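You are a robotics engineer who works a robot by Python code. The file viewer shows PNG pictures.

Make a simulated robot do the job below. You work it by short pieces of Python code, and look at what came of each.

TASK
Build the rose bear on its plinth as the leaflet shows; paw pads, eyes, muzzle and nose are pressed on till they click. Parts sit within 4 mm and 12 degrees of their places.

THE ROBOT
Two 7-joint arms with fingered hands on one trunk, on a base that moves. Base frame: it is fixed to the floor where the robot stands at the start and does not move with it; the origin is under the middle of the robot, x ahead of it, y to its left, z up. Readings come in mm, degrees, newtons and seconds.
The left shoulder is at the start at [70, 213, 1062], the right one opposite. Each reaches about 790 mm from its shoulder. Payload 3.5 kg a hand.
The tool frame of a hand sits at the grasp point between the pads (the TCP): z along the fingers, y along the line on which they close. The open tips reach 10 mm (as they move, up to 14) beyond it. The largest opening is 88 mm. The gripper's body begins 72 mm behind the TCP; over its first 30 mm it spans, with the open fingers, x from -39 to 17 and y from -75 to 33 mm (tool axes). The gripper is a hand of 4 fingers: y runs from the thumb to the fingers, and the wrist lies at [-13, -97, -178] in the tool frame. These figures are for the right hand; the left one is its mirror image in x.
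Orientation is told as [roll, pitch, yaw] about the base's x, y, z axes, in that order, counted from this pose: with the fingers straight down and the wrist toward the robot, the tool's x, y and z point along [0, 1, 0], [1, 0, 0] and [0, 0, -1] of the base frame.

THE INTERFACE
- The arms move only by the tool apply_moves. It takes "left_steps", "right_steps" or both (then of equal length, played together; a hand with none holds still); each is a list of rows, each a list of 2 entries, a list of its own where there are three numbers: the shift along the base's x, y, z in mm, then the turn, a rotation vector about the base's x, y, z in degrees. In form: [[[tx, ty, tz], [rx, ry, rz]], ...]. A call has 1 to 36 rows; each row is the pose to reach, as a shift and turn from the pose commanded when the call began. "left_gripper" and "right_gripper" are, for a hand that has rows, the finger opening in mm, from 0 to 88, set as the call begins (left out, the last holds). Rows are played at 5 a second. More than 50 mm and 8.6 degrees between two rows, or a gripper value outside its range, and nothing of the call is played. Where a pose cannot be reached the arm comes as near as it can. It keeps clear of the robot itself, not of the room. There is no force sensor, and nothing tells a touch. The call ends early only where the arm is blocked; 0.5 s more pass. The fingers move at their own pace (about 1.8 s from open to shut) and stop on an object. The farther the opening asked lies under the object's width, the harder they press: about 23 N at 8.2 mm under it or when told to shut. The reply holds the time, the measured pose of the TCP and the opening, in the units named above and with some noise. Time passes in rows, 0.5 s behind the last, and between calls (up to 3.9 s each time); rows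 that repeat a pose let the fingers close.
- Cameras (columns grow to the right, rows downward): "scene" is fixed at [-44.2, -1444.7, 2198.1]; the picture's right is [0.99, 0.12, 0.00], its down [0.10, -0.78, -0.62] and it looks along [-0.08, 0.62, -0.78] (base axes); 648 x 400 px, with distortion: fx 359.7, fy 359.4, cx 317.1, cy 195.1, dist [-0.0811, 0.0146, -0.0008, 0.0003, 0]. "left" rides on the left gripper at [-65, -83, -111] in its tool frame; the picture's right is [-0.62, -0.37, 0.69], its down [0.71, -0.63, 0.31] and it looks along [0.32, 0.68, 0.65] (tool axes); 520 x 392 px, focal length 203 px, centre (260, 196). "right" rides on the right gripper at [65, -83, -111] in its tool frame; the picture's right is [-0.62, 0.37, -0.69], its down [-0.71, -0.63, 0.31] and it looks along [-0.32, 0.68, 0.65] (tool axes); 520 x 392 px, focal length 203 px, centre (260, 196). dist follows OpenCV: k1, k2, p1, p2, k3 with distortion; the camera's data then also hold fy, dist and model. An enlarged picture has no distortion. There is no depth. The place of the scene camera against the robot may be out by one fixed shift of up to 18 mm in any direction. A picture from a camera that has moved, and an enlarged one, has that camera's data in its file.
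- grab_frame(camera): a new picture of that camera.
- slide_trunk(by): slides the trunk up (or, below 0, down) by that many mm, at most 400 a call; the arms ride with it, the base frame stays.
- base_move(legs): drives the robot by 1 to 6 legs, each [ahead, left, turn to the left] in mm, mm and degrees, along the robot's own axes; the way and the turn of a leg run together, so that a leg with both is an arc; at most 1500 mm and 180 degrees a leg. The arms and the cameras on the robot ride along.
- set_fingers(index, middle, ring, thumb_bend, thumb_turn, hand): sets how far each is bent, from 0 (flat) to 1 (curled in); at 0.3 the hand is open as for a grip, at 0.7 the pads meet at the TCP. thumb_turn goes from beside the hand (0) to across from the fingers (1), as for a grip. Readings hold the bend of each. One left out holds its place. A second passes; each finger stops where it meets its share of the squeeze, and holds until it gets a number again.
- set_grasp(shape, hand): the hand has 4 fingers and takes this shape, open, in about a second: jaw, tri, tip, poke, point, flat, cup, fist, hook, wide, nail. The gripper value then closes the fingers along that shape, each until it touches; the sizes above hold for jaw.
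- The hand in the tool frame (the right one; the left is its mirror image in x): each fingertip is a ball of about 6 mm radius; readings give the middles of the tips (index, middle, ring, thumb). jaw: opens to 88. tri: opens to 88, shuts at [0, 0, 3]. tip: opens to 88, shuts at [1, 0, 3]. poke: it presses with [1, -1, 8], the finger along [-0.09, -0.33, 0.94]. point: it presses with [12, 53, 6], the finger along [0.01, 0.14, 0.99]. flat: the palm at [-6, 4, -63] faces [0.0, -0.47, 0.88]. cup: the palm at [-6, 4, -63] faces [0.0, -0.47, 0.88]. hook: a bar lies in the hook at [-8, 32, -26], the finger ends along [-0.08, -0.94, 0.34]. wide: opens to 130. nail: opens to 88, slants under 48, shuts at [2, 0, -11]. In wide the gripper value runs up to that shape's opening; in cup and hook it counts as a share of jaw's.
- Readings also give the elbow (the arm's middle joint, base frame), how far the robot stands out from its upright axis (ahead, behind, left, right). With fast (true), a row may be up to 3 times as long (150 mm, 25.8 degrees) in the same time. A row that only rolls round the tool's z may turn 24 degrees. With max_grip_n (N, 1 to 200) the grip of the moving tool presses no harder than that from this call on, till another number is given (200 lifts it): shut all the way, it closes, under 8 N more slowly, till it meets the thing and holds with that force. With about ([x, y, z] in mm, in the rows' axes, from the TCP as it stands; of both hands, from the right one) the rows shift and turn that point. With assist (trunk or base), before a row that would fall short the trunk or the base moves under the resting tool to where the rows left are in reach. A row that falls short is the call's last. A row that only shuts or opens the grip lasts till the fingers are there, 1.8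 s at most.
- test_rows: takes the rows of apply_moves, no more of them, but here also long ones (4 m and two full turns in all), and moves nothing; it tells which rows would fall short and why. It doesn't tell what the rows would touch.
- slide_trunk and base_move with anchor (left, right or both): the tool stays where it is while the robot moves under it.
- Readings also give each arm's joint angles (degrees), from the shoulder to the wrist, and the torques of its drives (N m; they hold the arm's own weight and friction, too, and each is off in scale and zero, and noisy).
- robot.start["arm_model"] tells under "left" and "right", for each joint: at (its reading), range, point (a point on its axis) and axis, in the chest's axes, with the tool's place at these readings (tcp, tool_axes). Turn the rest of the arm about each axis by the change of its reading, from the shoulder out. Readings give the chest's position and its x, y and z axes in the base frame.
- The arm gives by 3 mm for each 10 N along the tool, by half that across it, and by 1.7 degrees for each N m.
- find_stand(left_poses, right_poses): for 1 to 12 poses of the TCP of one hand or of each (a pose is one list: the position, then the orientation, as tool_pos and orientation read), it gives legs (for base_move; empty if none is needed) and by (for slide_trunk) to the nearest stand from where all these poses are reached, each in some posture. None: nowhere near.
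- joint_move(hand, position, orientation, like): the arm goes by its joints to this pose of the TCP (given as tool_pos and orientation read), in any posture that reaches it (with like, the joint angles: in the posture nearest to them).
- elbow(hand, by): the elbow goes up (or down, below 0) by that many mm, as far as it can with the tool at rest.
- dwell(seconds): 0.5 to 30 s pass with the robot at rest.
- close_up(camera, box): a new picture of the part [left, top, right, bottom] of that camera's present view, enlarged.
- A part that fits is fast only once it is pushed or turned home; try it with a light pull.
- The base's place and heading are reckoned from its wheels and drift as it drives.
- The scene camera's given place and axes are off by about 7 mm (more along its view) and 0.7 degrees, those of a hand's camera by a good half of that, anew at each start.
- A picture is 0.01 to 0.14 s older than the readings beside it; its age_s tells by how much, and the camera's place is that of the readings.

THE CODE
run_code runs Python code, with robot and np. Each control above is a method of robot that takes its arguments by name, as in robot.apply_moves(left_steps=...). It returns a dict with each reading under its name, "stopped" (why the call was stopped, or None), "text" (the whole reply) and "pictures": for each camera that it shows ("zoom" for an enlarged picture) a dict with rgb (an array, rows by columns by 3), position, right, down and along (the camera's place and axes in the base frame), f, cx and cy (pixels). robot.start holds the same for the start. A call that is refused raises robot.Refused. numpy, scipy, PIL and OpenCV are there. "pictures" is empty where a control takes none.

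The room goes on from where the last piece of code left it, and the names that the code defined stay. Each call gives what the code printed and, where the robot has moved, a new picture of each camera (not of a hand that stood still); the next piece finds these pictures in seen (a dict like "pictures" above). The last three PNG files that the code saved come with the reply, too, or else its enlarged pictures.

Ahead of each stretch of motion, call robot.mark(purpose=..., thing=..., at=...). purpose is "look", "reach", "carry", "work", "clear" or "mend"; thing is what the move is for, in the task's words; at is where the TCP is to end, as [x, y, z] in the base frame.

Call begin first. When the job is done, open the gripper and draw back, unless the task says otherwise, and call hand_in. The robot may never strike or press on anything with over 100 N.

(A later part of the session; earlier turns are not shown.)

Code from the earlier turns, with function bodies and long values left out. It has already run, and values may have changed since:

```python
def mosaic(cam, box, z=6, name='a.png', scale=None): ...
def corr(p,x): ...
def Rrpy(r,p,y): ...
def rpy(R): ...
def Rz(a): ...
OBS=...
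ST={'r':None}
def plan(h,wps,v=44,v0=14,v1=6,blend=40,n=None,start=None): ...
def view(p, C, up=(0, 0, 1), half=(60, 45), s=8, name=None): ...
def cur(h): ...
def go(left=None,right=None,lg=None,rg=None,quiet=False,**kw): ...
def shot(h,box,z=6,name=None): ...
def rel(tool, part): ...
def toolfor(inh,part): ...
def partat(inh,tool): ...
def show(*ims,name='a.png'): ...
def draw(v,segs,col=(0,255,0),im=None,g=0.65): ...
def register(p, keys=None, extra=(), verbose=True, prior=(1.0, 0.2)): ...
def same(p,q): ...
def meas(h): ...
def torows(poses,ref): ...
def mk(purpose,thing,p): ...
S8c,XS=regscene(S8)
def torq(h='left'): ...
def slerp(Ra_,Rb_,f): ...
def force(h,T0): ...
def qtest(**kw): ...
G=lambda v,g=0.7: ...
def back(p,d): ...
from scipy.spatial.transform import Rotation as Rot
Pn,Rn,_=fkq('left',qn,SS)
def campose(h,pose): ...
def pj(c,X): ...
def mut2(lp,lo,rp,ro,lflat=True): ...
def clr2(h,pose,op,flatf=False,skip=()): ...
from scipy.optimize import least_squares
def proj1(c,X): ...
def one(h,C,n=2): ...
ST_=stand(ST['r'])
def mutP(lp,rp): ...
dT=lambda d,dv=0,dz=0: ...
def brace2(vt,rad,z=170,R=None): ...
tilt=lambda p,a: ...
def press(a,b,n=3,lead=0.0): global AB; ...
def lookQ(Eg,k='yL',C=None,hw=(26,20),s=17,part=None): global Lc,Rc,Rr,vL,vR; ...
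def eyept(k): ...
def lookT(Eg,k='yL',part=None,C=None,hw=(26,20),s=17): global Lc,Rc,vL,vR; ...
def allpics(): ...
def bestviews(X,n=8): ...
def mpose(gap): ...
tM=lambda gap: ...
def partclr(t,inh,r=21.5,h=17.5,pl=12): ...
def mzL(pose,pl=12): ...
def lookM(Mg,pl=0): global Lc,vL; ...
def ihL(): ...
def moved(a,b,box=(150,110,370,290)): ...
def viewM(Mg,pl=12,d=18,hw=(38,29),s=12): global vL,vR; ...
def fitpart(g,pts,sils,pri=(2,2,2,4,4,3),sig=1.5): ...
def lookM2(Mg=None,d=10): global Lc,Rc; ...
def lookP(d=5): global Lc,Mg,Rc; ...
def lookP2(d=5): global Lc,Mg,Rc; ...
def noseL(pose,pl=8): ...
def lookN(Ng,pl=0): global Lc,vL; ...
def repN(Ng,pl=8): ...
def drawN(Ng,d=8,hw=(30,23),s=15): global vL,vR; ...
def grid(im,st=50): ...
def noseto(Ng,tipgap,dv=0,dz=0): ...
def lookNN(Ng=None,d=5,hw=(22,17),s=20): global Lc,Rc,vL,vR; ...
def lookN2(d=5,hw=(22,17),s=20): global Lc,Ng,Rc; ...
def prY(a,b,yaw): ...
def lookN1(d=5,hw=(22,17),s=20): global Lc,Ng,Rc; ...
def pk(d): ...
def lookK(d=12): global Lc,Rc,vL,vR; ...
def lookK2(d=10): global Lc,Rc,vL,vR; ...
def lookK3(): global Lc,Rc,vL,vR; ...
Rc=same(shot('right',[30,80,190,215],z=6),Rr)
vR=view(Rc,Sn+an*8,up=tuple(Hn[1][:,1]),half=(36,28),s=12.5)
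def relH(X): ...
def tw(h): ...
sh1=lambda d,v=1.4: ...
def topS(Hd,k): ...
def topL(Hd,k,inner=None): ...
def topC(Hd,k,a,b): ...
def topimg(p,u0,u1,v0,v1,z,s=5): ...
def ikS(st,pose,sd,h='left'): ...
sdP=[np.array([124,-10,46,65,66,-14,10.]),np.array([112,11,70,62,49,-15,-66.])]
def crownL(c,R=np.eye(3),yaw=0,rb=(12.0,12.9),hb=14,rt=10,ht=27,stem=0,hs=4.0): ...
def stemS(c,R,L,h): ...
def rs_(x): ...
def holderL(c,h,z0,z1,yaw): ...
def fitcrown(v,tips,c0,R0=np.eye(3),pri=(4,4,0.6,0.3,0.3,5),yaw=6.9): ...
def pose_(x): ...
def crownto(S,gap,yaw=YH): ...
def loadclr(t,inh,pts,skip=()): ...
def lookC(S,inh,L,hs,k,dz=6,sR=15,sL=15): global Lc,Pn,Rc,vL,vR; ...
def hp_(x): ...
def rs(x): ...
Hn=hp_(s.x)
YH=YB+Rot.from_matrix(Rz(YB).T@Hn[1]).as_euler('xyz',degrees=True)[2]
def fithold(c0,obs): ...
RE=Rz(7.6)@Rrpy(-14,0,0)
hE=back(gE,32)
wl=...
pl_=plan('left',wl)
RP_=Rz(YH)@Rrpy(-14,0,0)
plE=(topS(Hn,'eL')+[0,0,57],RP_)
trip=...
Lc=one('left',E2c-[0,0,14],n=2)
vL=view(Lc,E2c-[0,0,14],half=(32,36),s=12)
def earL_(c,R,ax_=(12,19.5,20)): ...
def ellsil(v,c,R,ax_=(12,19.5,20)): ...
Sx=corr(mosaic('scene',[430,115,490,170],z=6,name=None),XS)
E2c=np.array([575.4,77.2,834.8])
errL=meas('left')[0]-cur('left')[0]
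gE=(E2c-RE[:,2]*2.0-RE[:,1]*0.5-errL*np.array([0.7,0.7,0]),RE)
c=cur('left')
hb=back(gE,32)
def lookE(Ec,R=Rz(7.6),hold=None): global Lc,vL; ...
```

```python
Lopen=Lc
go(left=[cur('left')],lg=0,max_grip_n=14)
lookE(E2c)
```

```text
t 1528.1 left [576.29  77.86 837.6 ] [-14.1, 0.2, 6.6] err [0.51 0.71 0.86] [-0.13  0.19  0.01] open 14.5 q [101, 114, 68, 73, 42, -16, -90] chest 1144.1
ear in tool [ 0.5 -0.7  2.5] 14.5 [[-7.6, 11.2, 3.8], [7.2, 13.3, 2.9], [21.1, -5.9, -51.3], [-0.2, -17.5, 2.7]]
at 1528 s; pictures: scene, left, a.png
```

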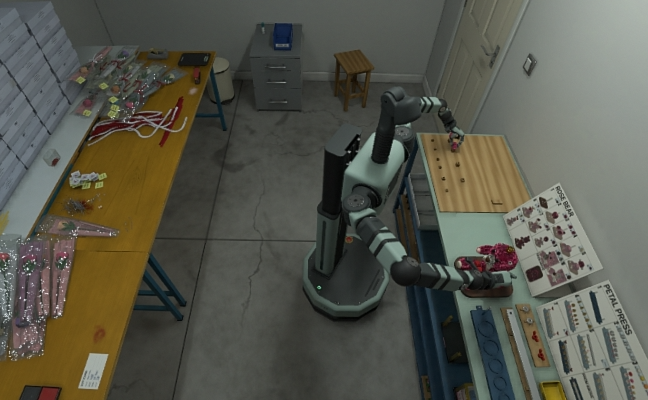

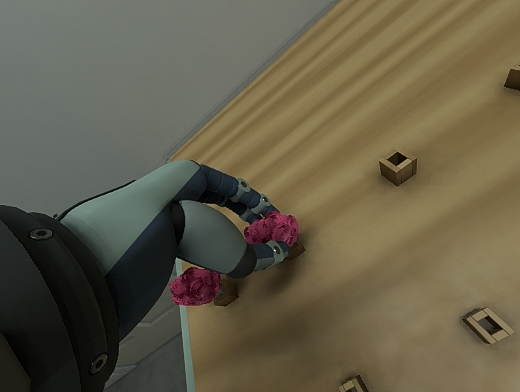

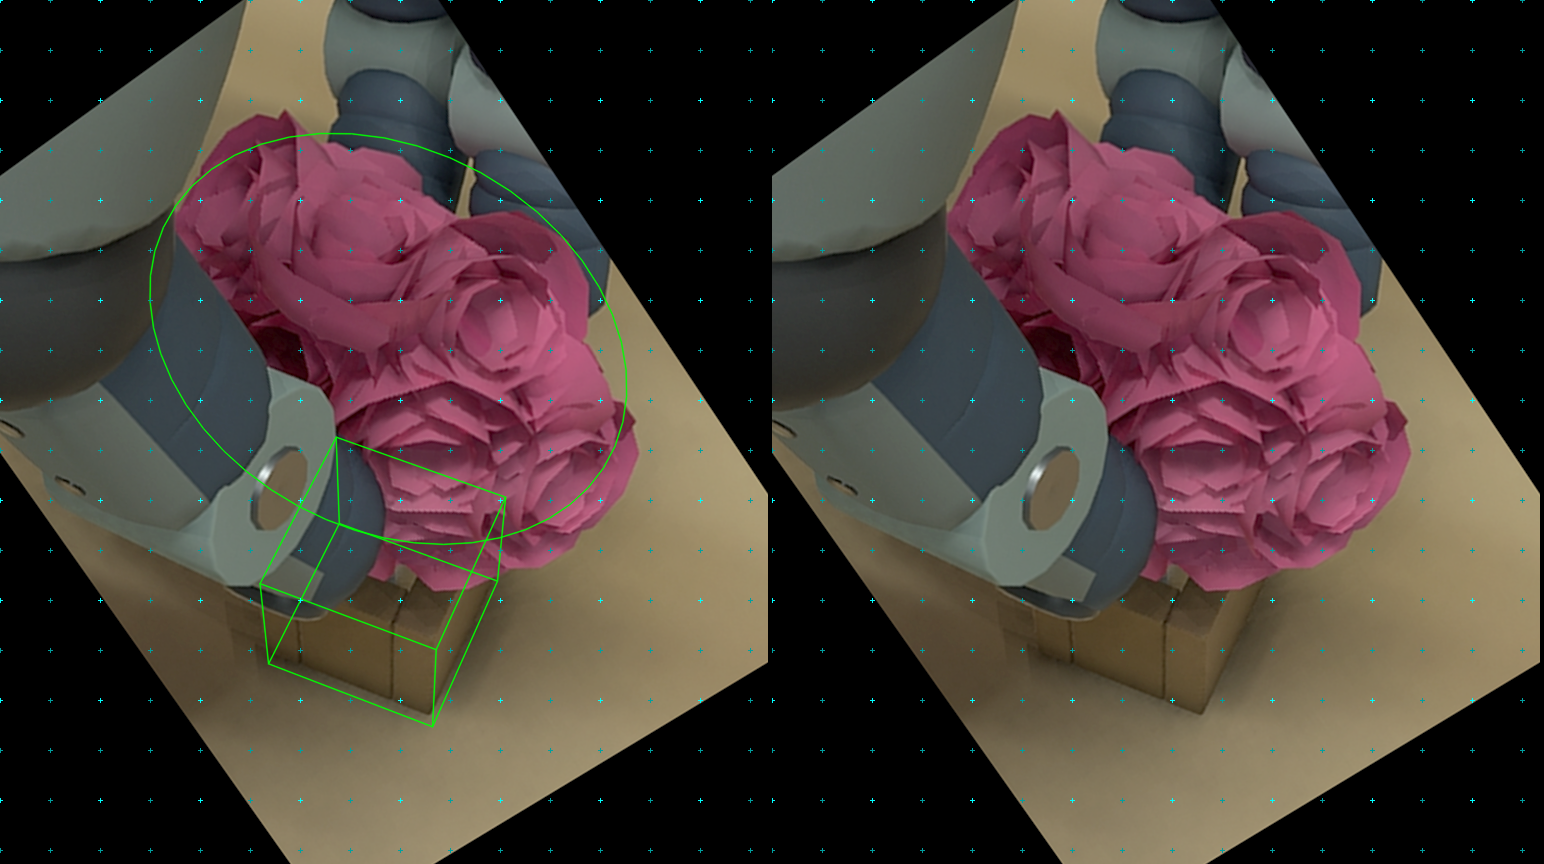

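```python
c=cur('left')
mk('carry','ear',c[0]+[0,0,34])
go(left=[(c[0]+[dx,0,z],c[1]) for dx,z in ((0.5,2),(1,6),(1.3,12),(1.3,19),(1.3,27),(1.3,34))])
m=meas('left'); Eg=m[0]+m[1]@np.array([0.5,-2.5,2.5])
Lc=one('left',Eg-[0,0,14],n=3); Lh=Lc
vL=view(Lc,Eg-[0,0,14],half=(30,34),s=14)
show(grid(G(vL,0.6))); print(ST['r']['left_opening'],ST['r']['left_fingertips'])
```

```text
t 1529.7 left [575.41  76.94 870.4 ] [-14.1, 0.2, 6.7] err [-1.67 -0.2  -0.34] [-0.13  0.18  0.11] open 14.5 q [97, 115, 77, 74, 48, -16, -90] chest 1144.1
14.5 [[-7.6, 11.2, 3.8], [7.2, 13.3, 2.9], [21.4, -3.4, -55.4], [-0.2, -17.5, 2.7]]
at 1530 s; pictures: scene, left, a.png
```

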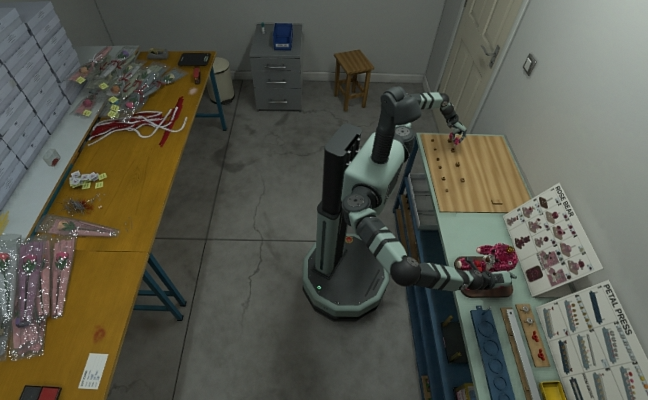

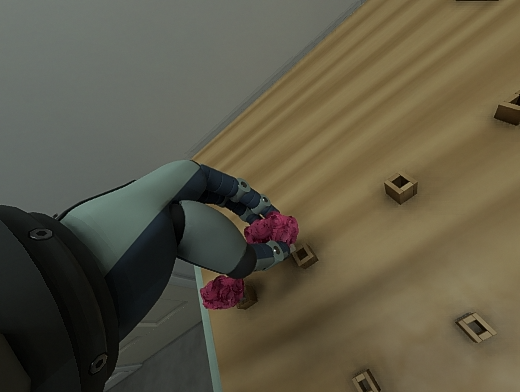

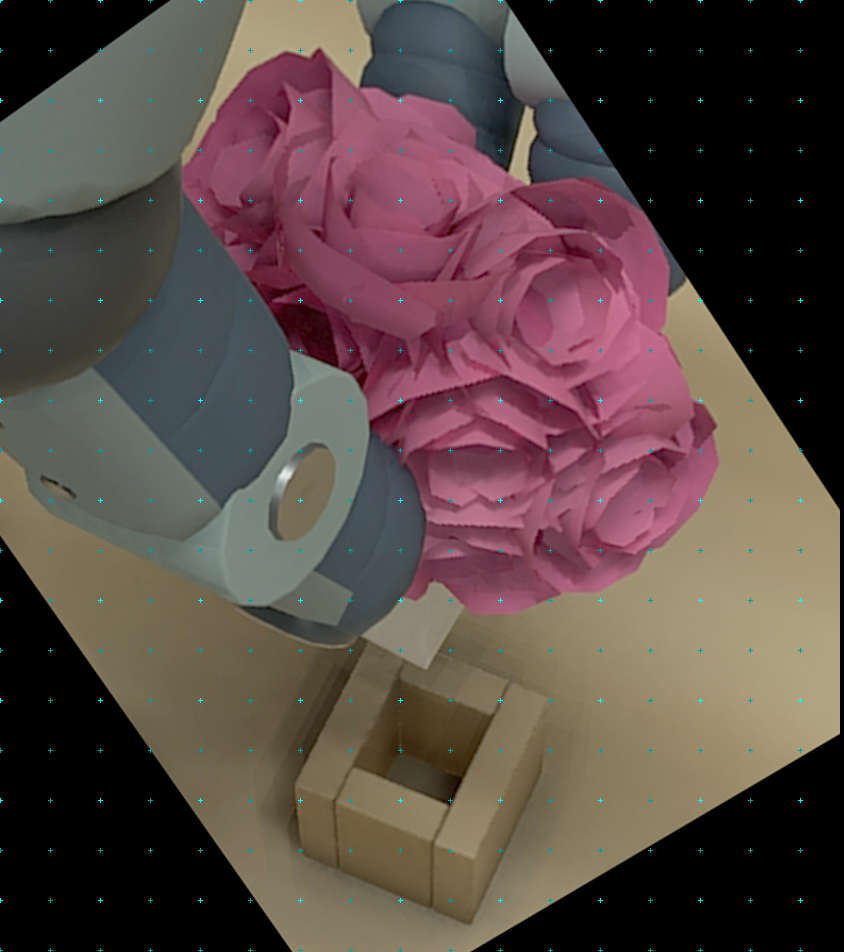

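```python
SLe=43.5; SHe=3.95
def lineD(v,A,B_,uv):
    a,b=proj1(v,A),proj1(v,B_); d=(b-a)/np.linalg.norm(b-a); w=np.array(uv)-a; return d[0]*w[1]-d[1]*w[0]
def fitear(p0,pts,lines,pri=(1.2,1.2,1.5,4,5,6),cams=None):
    def pose(x): return p0[0]+p0[1]@x[:3],p0[1]@Rot.from_rotvec(np.radians(x[3:6])).as_matrix()
    def rs(x):
        c,R=pose(x); W=lambda l:c+R@np.array(l,float); o=[]
        for v,l,uv in pts: o+=list((proj1(v,W(l))-uv)/1.5)
        for v,l1,l2,uv in lines: o.append(lineD(v,W(l1),W(l2),uv)/1.5)
        return np.r_[o,x/np.array(pri)]
    s=least_squares(rs,np.zeros(6),loss='soft_l1'); print(np.round(s.x,2),np.round(s.fun[:-6]*1.5,1)); return pose(s.x)
tool=Lh['tool']; h=SHe
p0=(tool[0]+tool[1]@np.array([0.5,-2.6,2.5]),Rz(7.6))
pe=fitear(p0,[(vL,(-h,-h,-SLe),(427,669))],[(vL,(-h,-h,-SLe),(-h,h,-SLe),(362,636)),(vL,(-h,-h,-SLe),(h,-h,-SLe),(461,614))])
INE=rel(tool,pe); print(np.round(INE[0],1))
def earto(S,gap,yaw=None): return toolfor(INE,(S+np.array([0,0,SLe+2+gap]),Rz(YH if yaw is None else yaw)))
SeL=topS(Hn,'eL'); hv_=earto(SeL,11); print(hv_[0],rpy(hv_[1]))
c=cur('left')
wl=[(c[0]+[0,-10,40],c[1]),(np.array([610,-350,1040.]),slerp(c[1],hv_[1],0.6)),(hv_[0]+[-4,70,16],hv_[1]),(hv_[0]+[0,4,8],hv_[1]),hv_]
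pl_=plan('left',wl); print(len(pl_))
epts_=[(a*4,b*4,-45.5) for a in(1,-1) for b in(1,-1)]+[(0,20*np.cos(t),20*np.sin(t)) for t in np.arange(8)*np.pi/4]
print([clr2('left',p,20,skip=('ear2',))[0] for p in pl_]); print([loadclr(p,INE,epts_,('ear2',))[0] for p in pl_]); print(min(mut2(p,20,cur('right'),88,False)[0] for p in pl_))
print(qtest(left=pl_+[earto(SeL,-8),earto(SeL,-22)]))
print(ikS(ST_,hv_,sdP))
```

```text
[ 0.36  0.35  0.38  2.8  -4.04 -5.53] [ 0.3  0.5 -0.2  0.5]
[ 0.7 -2.2  2. ]
[ 636.8  -644.27 1049.68] [-16.67   4.32  13.98]
21
[53.9, 76.0, 110.0, 116.6, 130.0, 151.4, 160.8, 176.6, 199.7, 194.1, 181.1, 169.4, 158.5, 148.6, 140.4, 128.4, 95.9, 63.6, 40.4, 29.5, 24.7]
[50.8, 66.1, 82.2, 77.8, 90.8, 113.8, 121.6, 136.5, 160.4, 179.5, 183.3, 171.7, 161.1, 151.8, 144.4, 114.2, 75.9, 37.5, 20.4, 10.9, 5.0]
127.0
(False, 'test: left hand would fall short: row 10, 11, 12, 13, 14, 15, 16, 17, 18, 19, 20, 21, 22, 23 (row 10: joint 5')
(23, [130, 0, 50, 75, 60, -12, 27])
at 1530 s; pictures: scene
```

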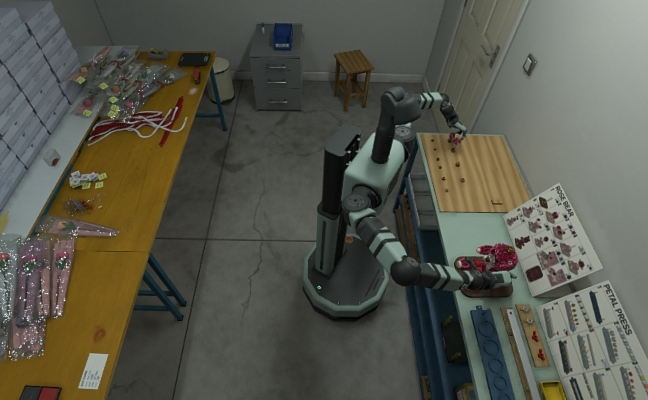

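```python
print(robot.test_rows(left_steps=torows(pl_,c))['text'][:900])
def carryE(hv,zm=1000,ym=-300,xm=605,yawm=0,rollm=0,fm=0.5):
    Rm=Rz(yawm)@Rot.from_rotvec(Rz(8)@np.array([np.radians(rollm),0,0])).as_matrix()@slerp(c[1],hv[1],fm)
    return [(c[0]+[0,-12,25],c[1]),(np.array([xm,ym,zm],float),Rm),(hv[0]+[-4,70,14],slerp(Rm,hv[1],0.85)),(hv[0]+[0,4,8],hv[1]),hv]
for zm,ym,xm,yawm,rollm in [(980,-330,605,0,0),(950,-330,605,0,0),(980,-330,650,0,0),(980,-330,605,-15,0),(980,-330,605,-30,0),(980,-330,605,0,-12),(960,-330,640,-12,-10),(980,-330,560,0,0)]:
    p_=plan('left',carryE(hv_,zm,ym,xm,yawm,rollm))
    print(zm,ym,xm,yawm,rollm,len(p_),qtest(left=p_+[earto(SeL,-8),earto(SeL,-22)]),min(loadclr(p,INE,epts_,('ear2',)) for p in p_[:-3]))
```

```text
left hand would fall short: row 10, 11, 12, 13, 14, 15, 16, 17, 18, 19, 20, 21 (row 10: joint 5 at its end (1 is at the shoulder); short by 30.0 mm and 0.0 degrees; another posture of the arm reaches the last pose; with assist the robot looks for a place from which the rows are in reach)
left fingertips at the last pose, as now bent (base frame): [[638.0, -657.0, 1047.0], [637.0, -642.0, 1044.0], [617.0, -616.0, 1096.0], [609.0, -655.0, 1049.0]]
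980 -330 605 0 0 21 (True, 'test: every row is in reach') (36.4, 'earsL')
950 -330 605 0 0 21 (True, 'test: every row is in reach') (36.7, 'earsL')
980 -330 650 0 0 21 (True, 'test: every row is in reach') (36.6, 'earsL')
980 -330 605 -15 0 21 (True, 'test: every row is in reach') (36.4, 'earsL')
980 -330 605 -30 0 21 (True, 'test: every row is in reach') (36.3, 'earsL')
980 -330 605 0 -12 21 (True, 'test: every row is in reach') (35.8, 'earsL')
960 -330 640 -12 -10 21 (True, 'test: every row is in reach') (36.2, 'earsL')
980 -330 560 0 0 21 (True, 'test: every row is in reach') (36.8, 'earsL')
at 1530 s; pictures: scene
```

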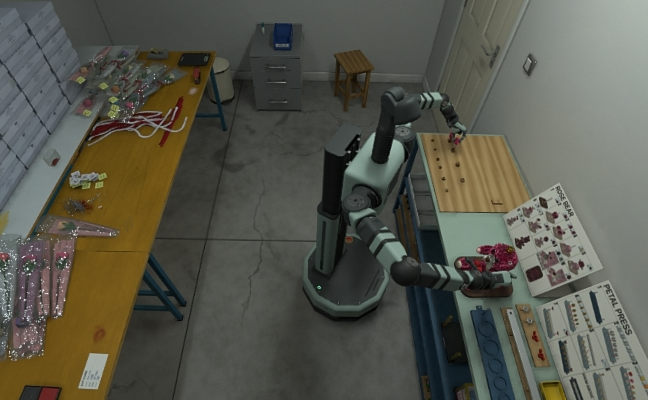

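```python
hv_=earto(SeL,12)
pl_=plan('left',carryE(hv_,962,-330,625,-6,-3)); ok=qtest(left=pl_+[earto(SeL,-8),earto(SeL,-22)]); print(ok); assert ok[0]
mk('carry','ear',hv_[0])
go(left=pl_)
Rr=register(shot('right',[0,0,330,200],z=3))
def lookS(k,dz=14,sL=15,sR=12,hR=(30,36)):
    global Lc,Rc,vL,vR,Pn
    S=topS(Hn,k); Lc=one('left',S+[0,0,dz],n=2)
    cc=campose('right',meas('right')); u,v,_=pj(cc,S+[0,0,dz+6]); l=int(np.clip(u-62,0,395)); t=int(np.clip(v-62,0,267))
    Rc=same(shot('right',[l,t,l+124,t+124],z=6),Rr)
    Pn=partat(INE,Lc['tool'])
    vL=view(Lc,S+[0,0,dz],half=(24,28),s=sL); vR=view(Rc,S+[0,0,dz+8],half=hR,s=sR)
    sg=stemS(Pn[0]-Pn[1][:,2]*18,Pn[1],SLe-18,SHe)+topL(Hn,k,4.4)
    show(grid(draw(vL,sg,g=0.6)),grid(draw(vR,sg,g=0.7))); show(grid(G(vL,0.6)),grid(G(vR,0.7)),name='b.png')
    tip=Pn[0]-Pn[1][:,2]*SLe; print('shoulder-socket',np.round(Rz(-YH)@(tip-S),2),np.round(Rot.from_matrix(Hn[1].T@Pn[1]).as_euler('xyz',degrees=True),1),ST['r']['left_opening'],ST['r']['left_fingertips'])
lookS('eL')
```

```text
(True, 'test: every row is in reach')
t 1535.0 left [ 636.41 -644.   1049.3 ] [-16.7, 4.3, 13.1] err [-0.39  0.27 -1.38] [-0.02 -0.03  0.13] open 13.0 q [127, 4, 59, 76, 68, -6, 24] chest 1144.0
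reg right 224 d [-1.36 -1.05 -0.71  0.02  0.05  0.02] rms 0.04 true-cmd [-3.16 -1.71 -1.52] [ 0.07  0.17 -0.07]
shoulder-socket [-0.48 -0.21 13.16] [-0.1  0.6  0.1] 13.0 [[-7.6, 11.2, 3.8], [7.8, 12.4, 3.6], [21.7, -2.8, -54.3], [0.1, -17.2, 2.5]]
at 1535 s; pictures: scene, left, a.png, b.png
```

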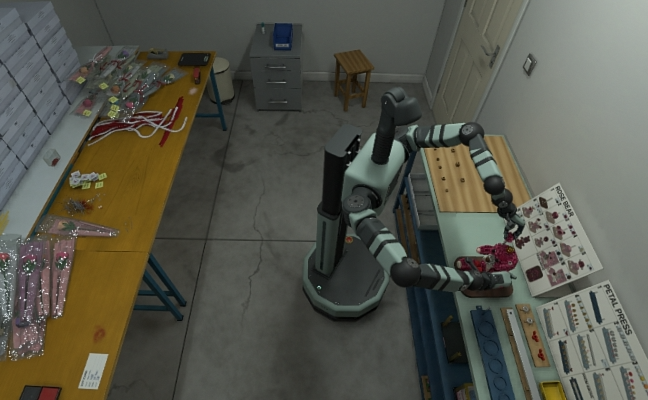

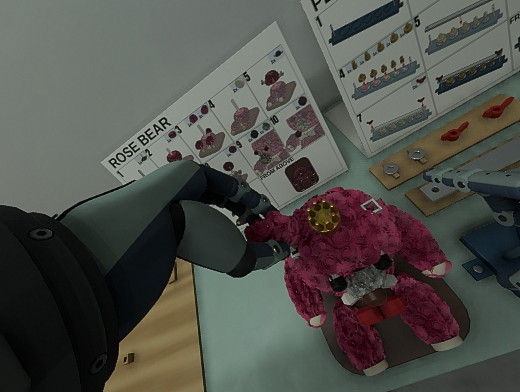

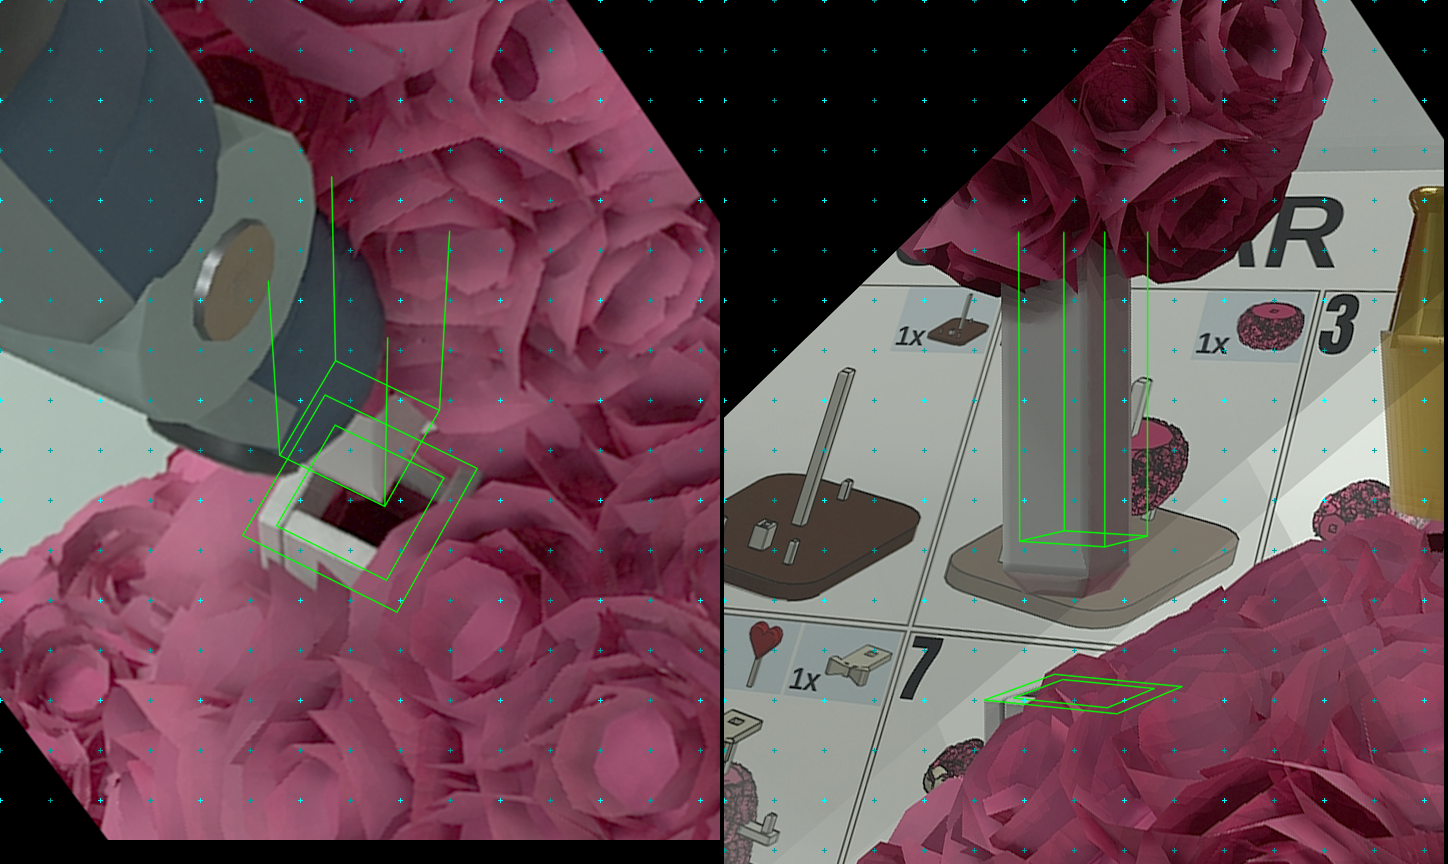

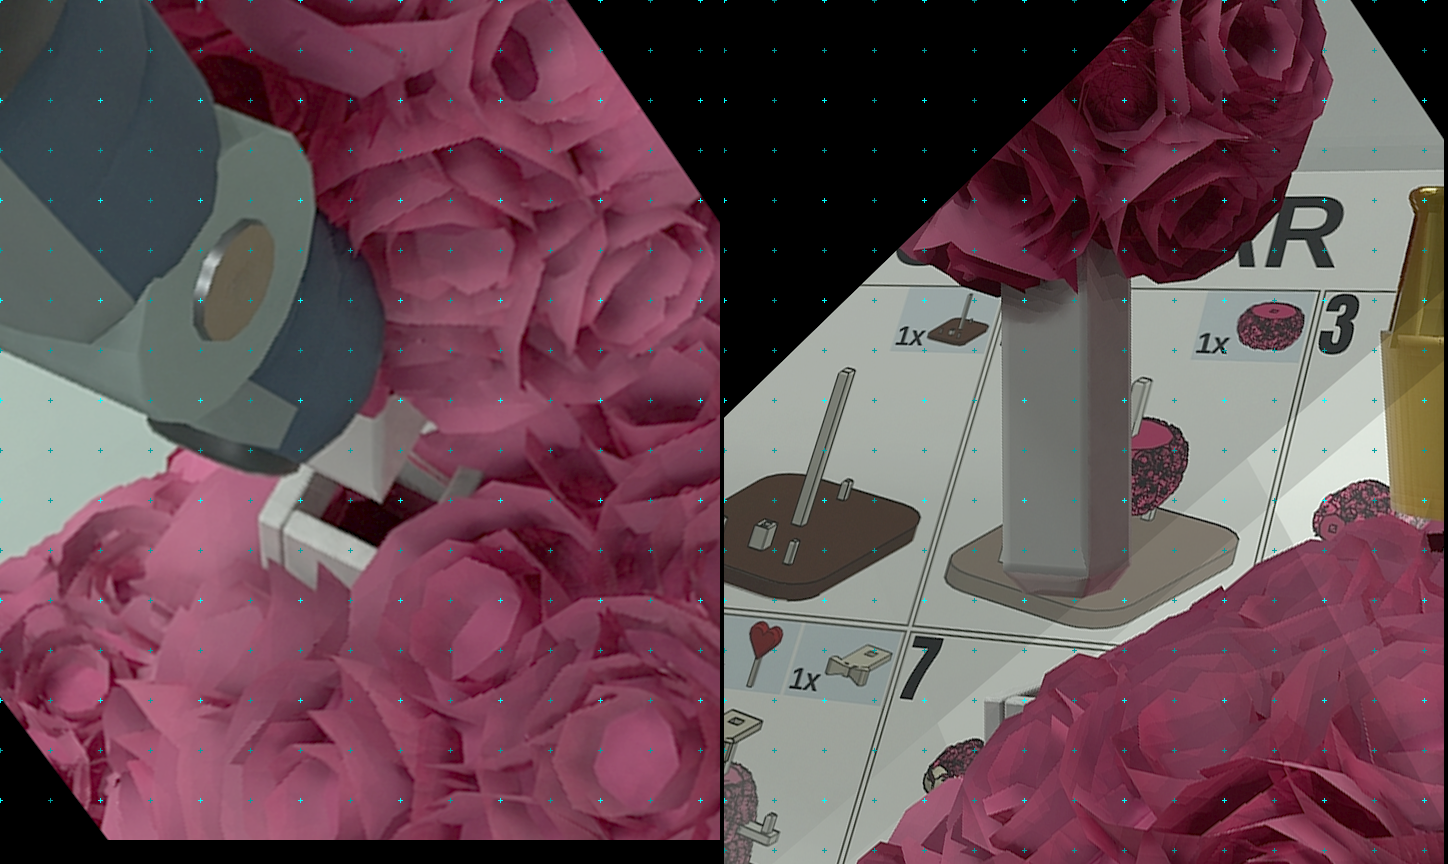

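```python
Lr=register(shot('left',[95,0,520,215],z=3))
def lookS(k,dz=14,sL=15,sR=12,hR=(30,36),reg=True):
    global Lc,Rc,vL,vR,Pn
    S=topS(Hn,k); Lc=one('left',S+[0,0,dz],n=2)
    if reg: Lc=same(Lc,Lr)
    cc=campose('right',meas('right')); u,v,_=pj(cc,S+[0,0,dz+6]); l=int(np.clip(u-62,0,395)); t=int(np.clip(v-62,0,267))
    Rc=same(shot('right',[l,t,l+124,t+124],z=6),Rr)
    Pn=partat(INE,Lc['tool'])
    vL=view(Lc,S+[0,0,dz],half=(24*15/sL,28*15/sL),s=sL); vR=view(Rc,S+[0,0,dz+8],half=hR,s=sR)
    drawS(k)
def drawS(k):
    S=topS(Hn,k)
    sg=stemS(Pn[0]-Pn[1][:,2]*18,Pn[1],SLe-18,SHe)+topL(Hn,k,4.4)
    show(grid(draw(vL,sg,g=0.6)),grid(draw(vR,sg,g=0.7))); show(grid(G(vL,0.6)),grid(G(vR,0.7)),name='b.png')
    tip=Pn[0]-Pn[1][:,2]*SLe; print('shoulder-socket',np.round(Rz(-YH)@(tip-S),2),np.round(Rot.from_matrix(Hn[1].T@Pn[1]).as_euler('xyz',degrees=True),1),ST['r']['left_opening'],ST['r']['left_fingertips'])
lookS('eL',dz=11,sL=26,sR=17,hR=(22,26))
print(np.round([proj1(vL,s[0]) for s in topL(Hn,'eL')]).tolist())
```

```text
reg left 427 d [-1.42  0.52 -0.88  0.03  0.09  0.05] rms 0.04 true-cmd [-1.89  0.29 -1.72] [-0.02  0.06  0.15]
shoulder-socket [-1.87  0.55 12.28] [-0.   0.7  0.1] 13.0 [[-7.6, 11.2, 3.8], [7.8, 12.4, 3.6], [21.7, -2.8, -54.3], [0.1, -17.2, 2.5]]
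[[295.0, 345.0], [564.0, 471.0], [427.0, 725.0], [154.0, 593.0]]
at 1535 s; pictures: a.png, b.png
```

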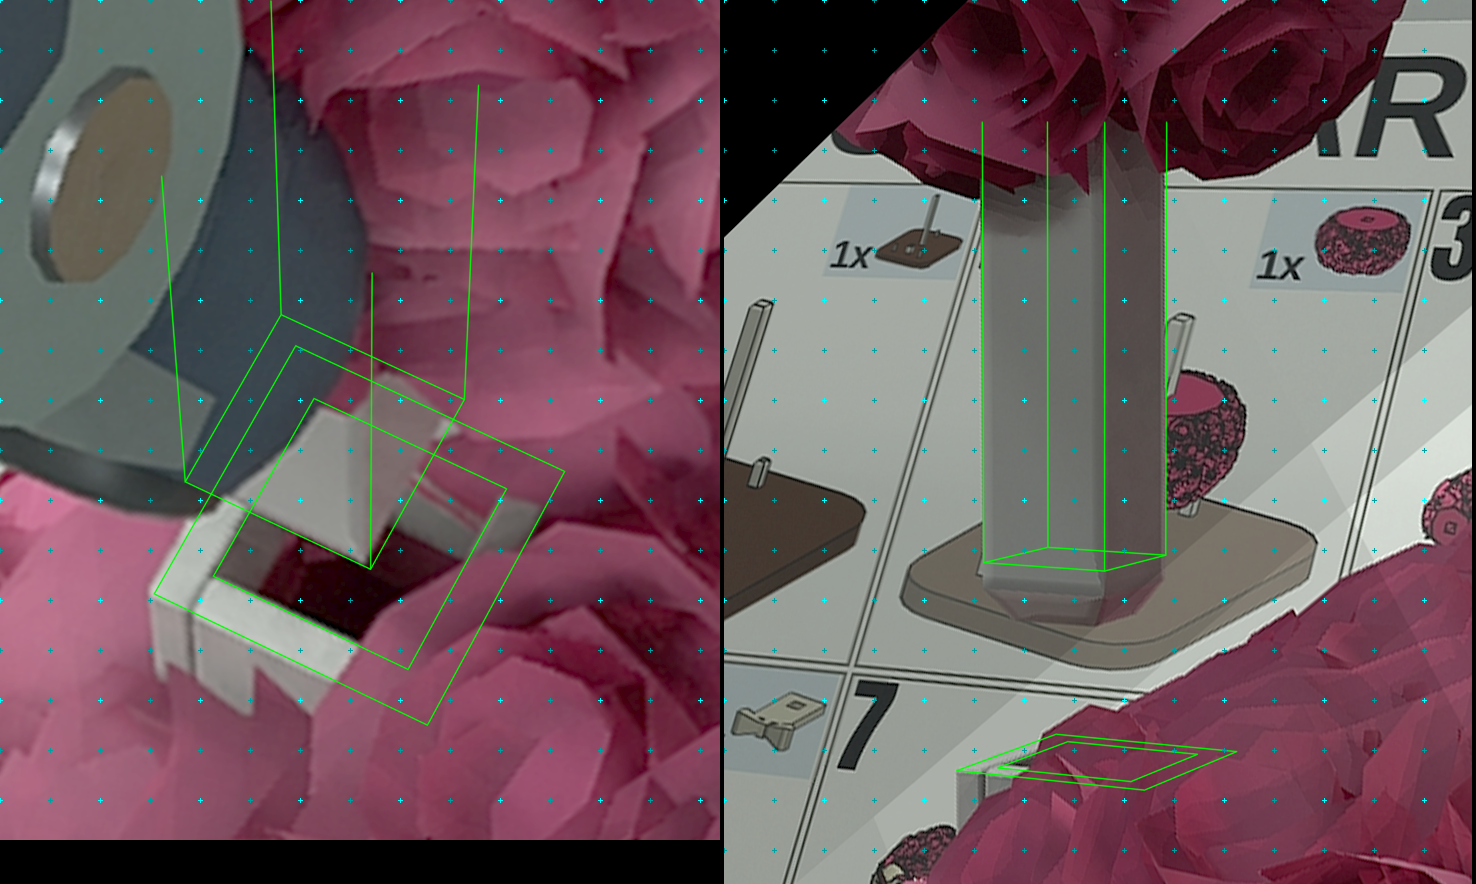

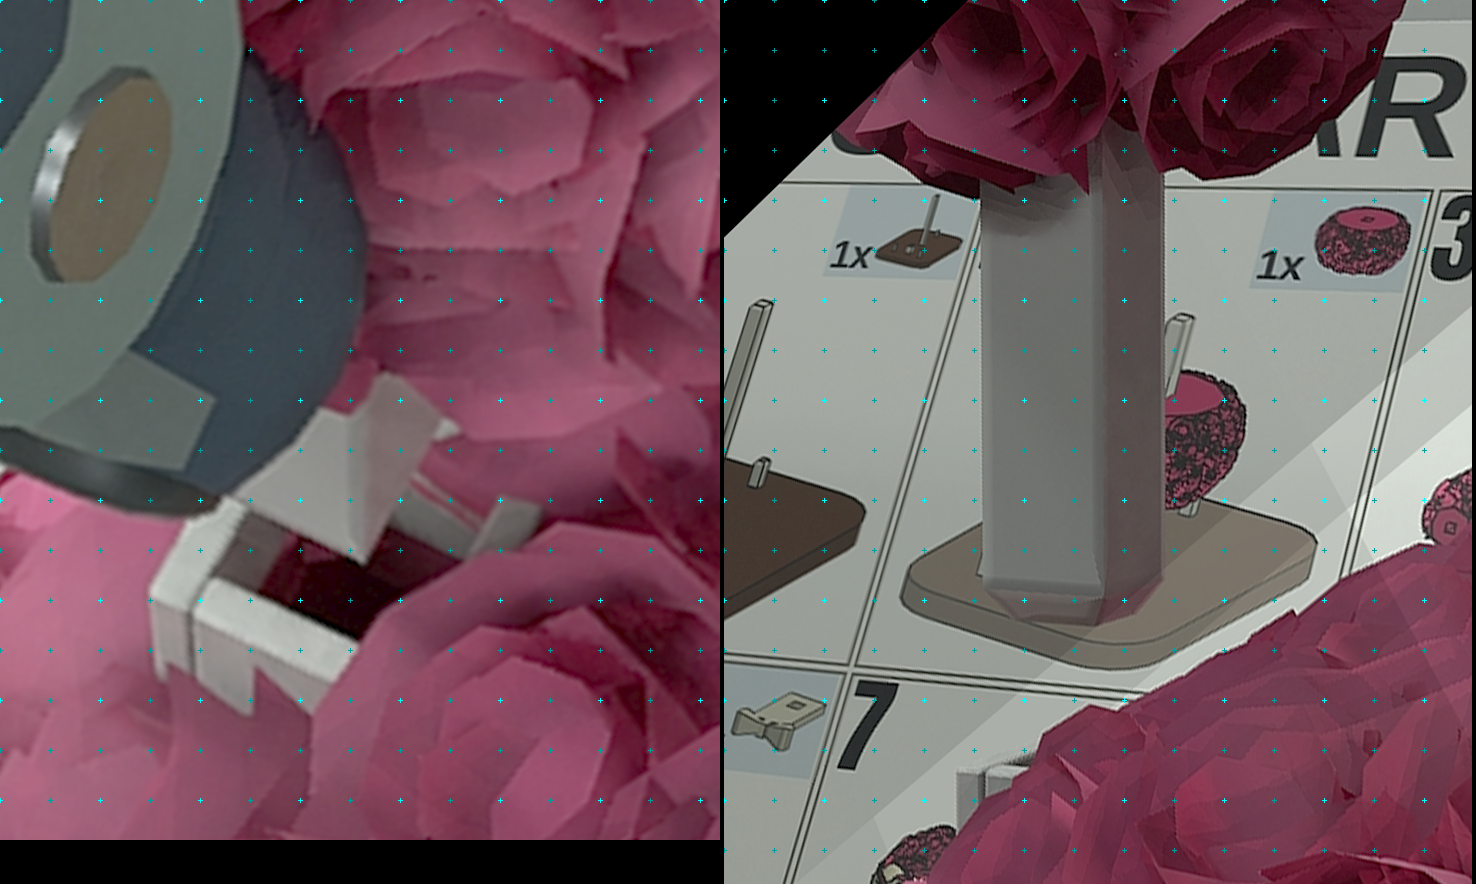

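```python
pe=(Pn[0]+[0,0,-1.4]+Rz(YH)@np.array([0.0,0.2,0]),Pn[1])
tipw=Pn[0]-Pn[1][:,2]*SLe+Rz(YH)@np.array([1.02,0.7,-1.4]); zax=(pe[0]-tipw)/np.linalg.norm(pe[0]-tipw)
rv=np.cross(Pn[1][:,2],zax); pe=(tipw+zax*SLe,Rot.from_rotvec(rv).as_matrix()@Pn[1]); INE=rel(Lc['tool'],pe)
c=cur('left'); d_=Rz(YH)@np.array([0.8,-1.1,0])
mk('carry','ear',c[0]+d_+[0,0,-8])
go(left=[(c[0]+d_*f+[0,0,-z],c[1]) for f,z in ((0.6,2.6),(1,5.8),(1,8))])
Lr=register(shot('left',[95,0,520,215],z=3)); Rr=register(shot('right',[0,0,330,200],z=3))
lookS('eL',dz=7,sL=26,sR=17,hR=(22,26))
```

```text
t 1536.0 left [ 638.33 -645.16 1042.3 ] [-16.7, 4.3, 13.1] err [ 0.58  0.08 -0.38] [-0.02 -0.03  0.13] open 13.0 q [126, 3, 58, 76, 68, -5, 24] chest 1144.0
reg left 424 d [-1.43 -0.13 -0.89  0.01  0.06  0.03] rms 0.04 true-cmd [-1.6   0.14 -1.26] [0.02 0.04 0.11]
reg right 212 d [-1.35 -0.95 -0.67  0.02  0.05  0.02] rms 0.05 true-cmd [-3.23 -1.63 -1.48] [ 0.07  0.17 -0.06]
shoulder-socket [ 0.23 -0.01  3.34] [ 0.7 -0.7  0.1] 13.0 [[-7.6, 11.2, 3.8], [7.8, 12.4, 3.6], [21.7, -2.8, -54.3], [0.1, -17.2, 2.5]]
at 1536 s; pictures: scene, left, a.png, b.png
```

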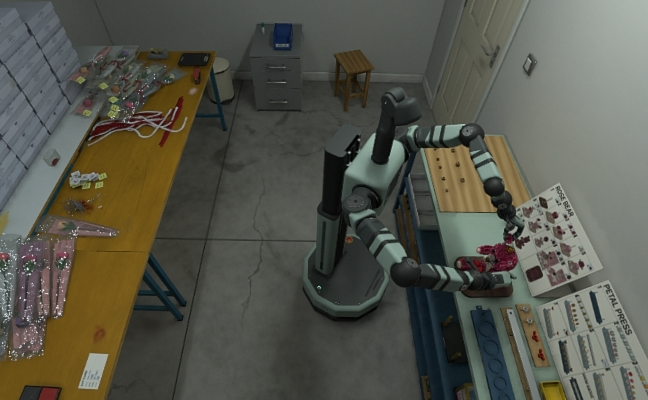

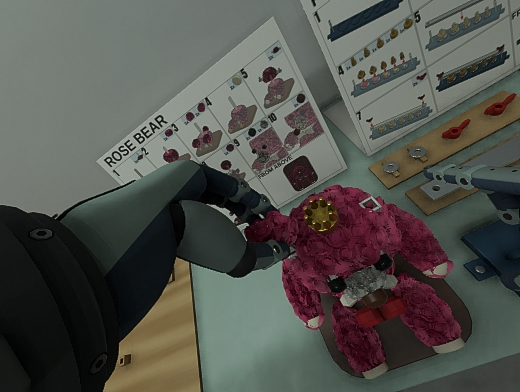

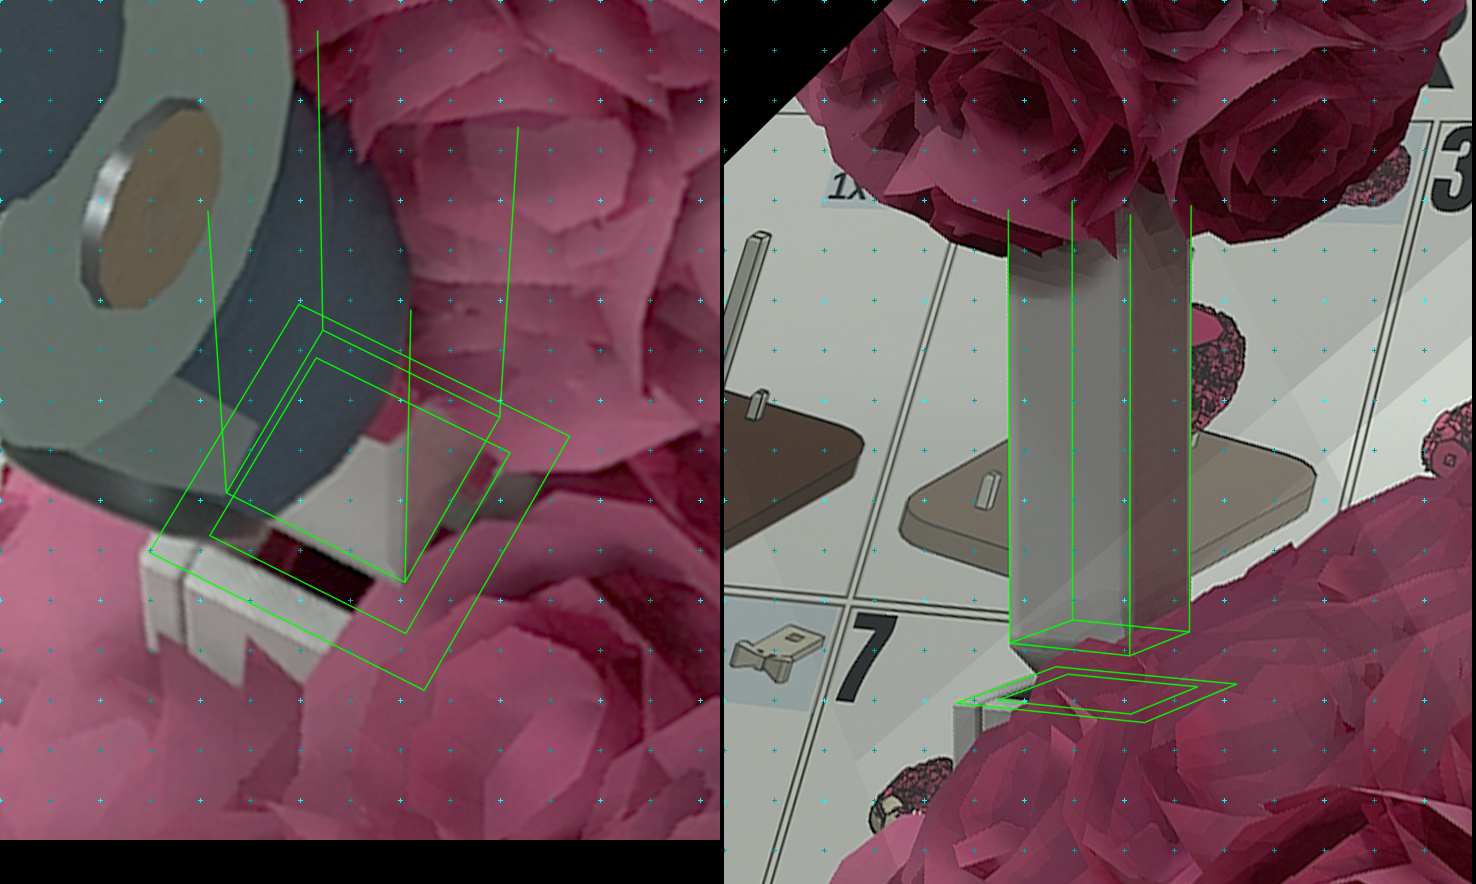

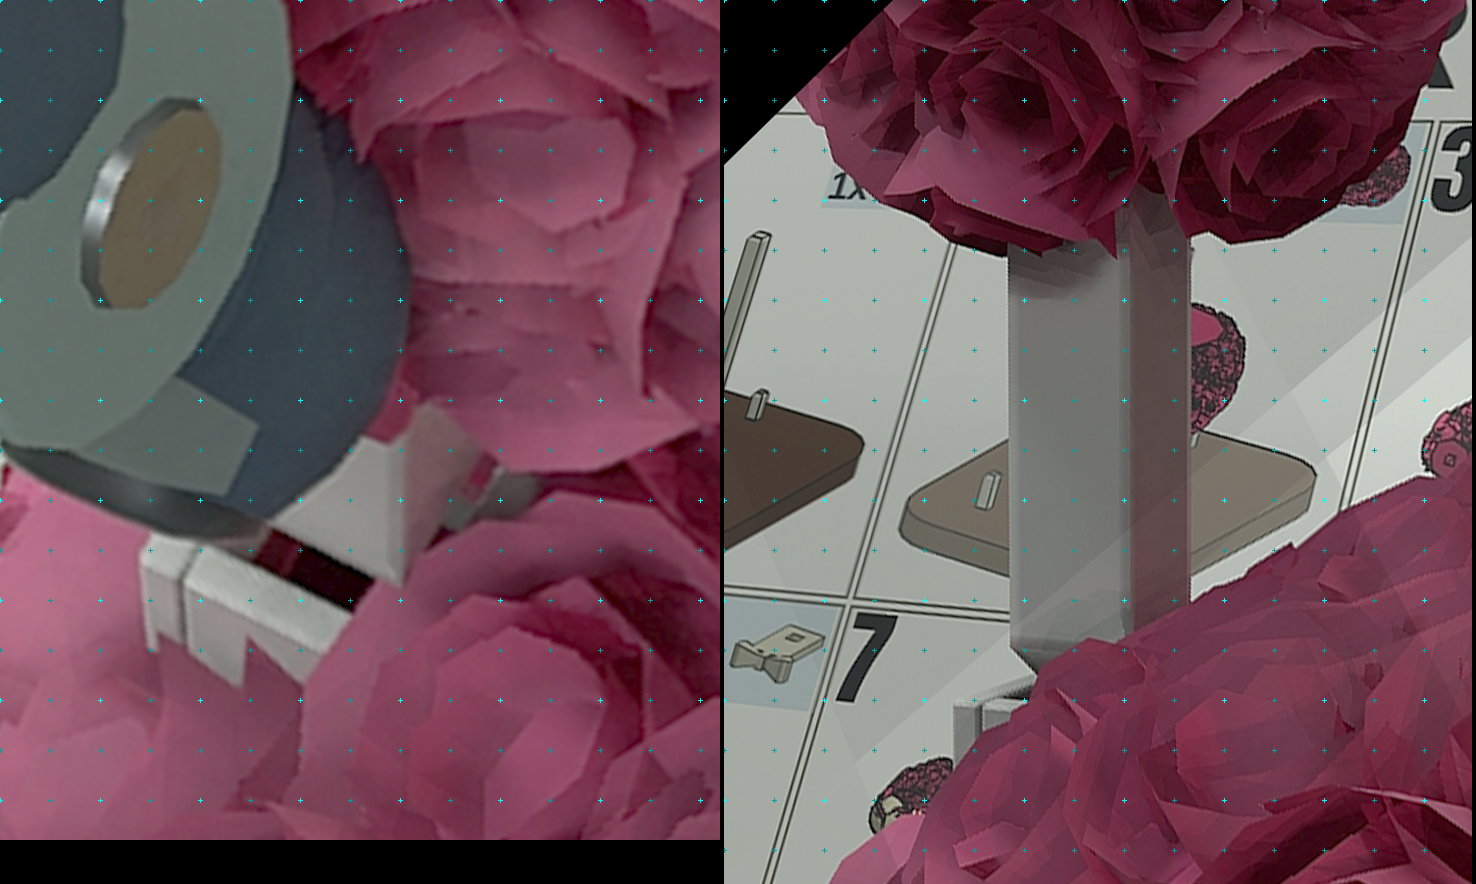

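```python
c=cur('left'); T0L=torq('left')
mk('carry','ear',c[0]+[0,0,-20])
go(left=[(c[0]+[0,0,-z],c[1]) for z in (1.8,4.2,7.4,11)])
print(force('left',T0L))
Lr=register(shot('left',[95,0,520,215],z=3))
lookS('eL',dz=7,sL=20,sR=17,hR=(22,26))
```

```text
t 1537.3 left [ 637.13 -645.39 1030.6 ] [-16.7, 4.3, 13.1] err [-0.62 -0.14 -1.08] [-0.02 -0.03  0.13] open 13.0 q [125, 4, 58, 77, 67, -4, 26] chest 1144.0
[ 0.7 -0.5 -0.4]
reg left 423 d [-1.55 -0.   -0.06  0.03  0.05  0.  ] rms 0.04 true-cmd [-2.42  0.09 -0.52] [-0.01  0.02  0.09]
shoulder-socket [-0.58  0.04 -6.92] [ 0.6 -0.7  0.1] 13.0 [[-7.6, 11.2, 3.8], [7.8, 12.4, 3.6], [21.7, -2.8, -54.3], [0.1, -17.2, 2.5]]
at 1537 s; pictures: scene, left, a.png, b.png
```

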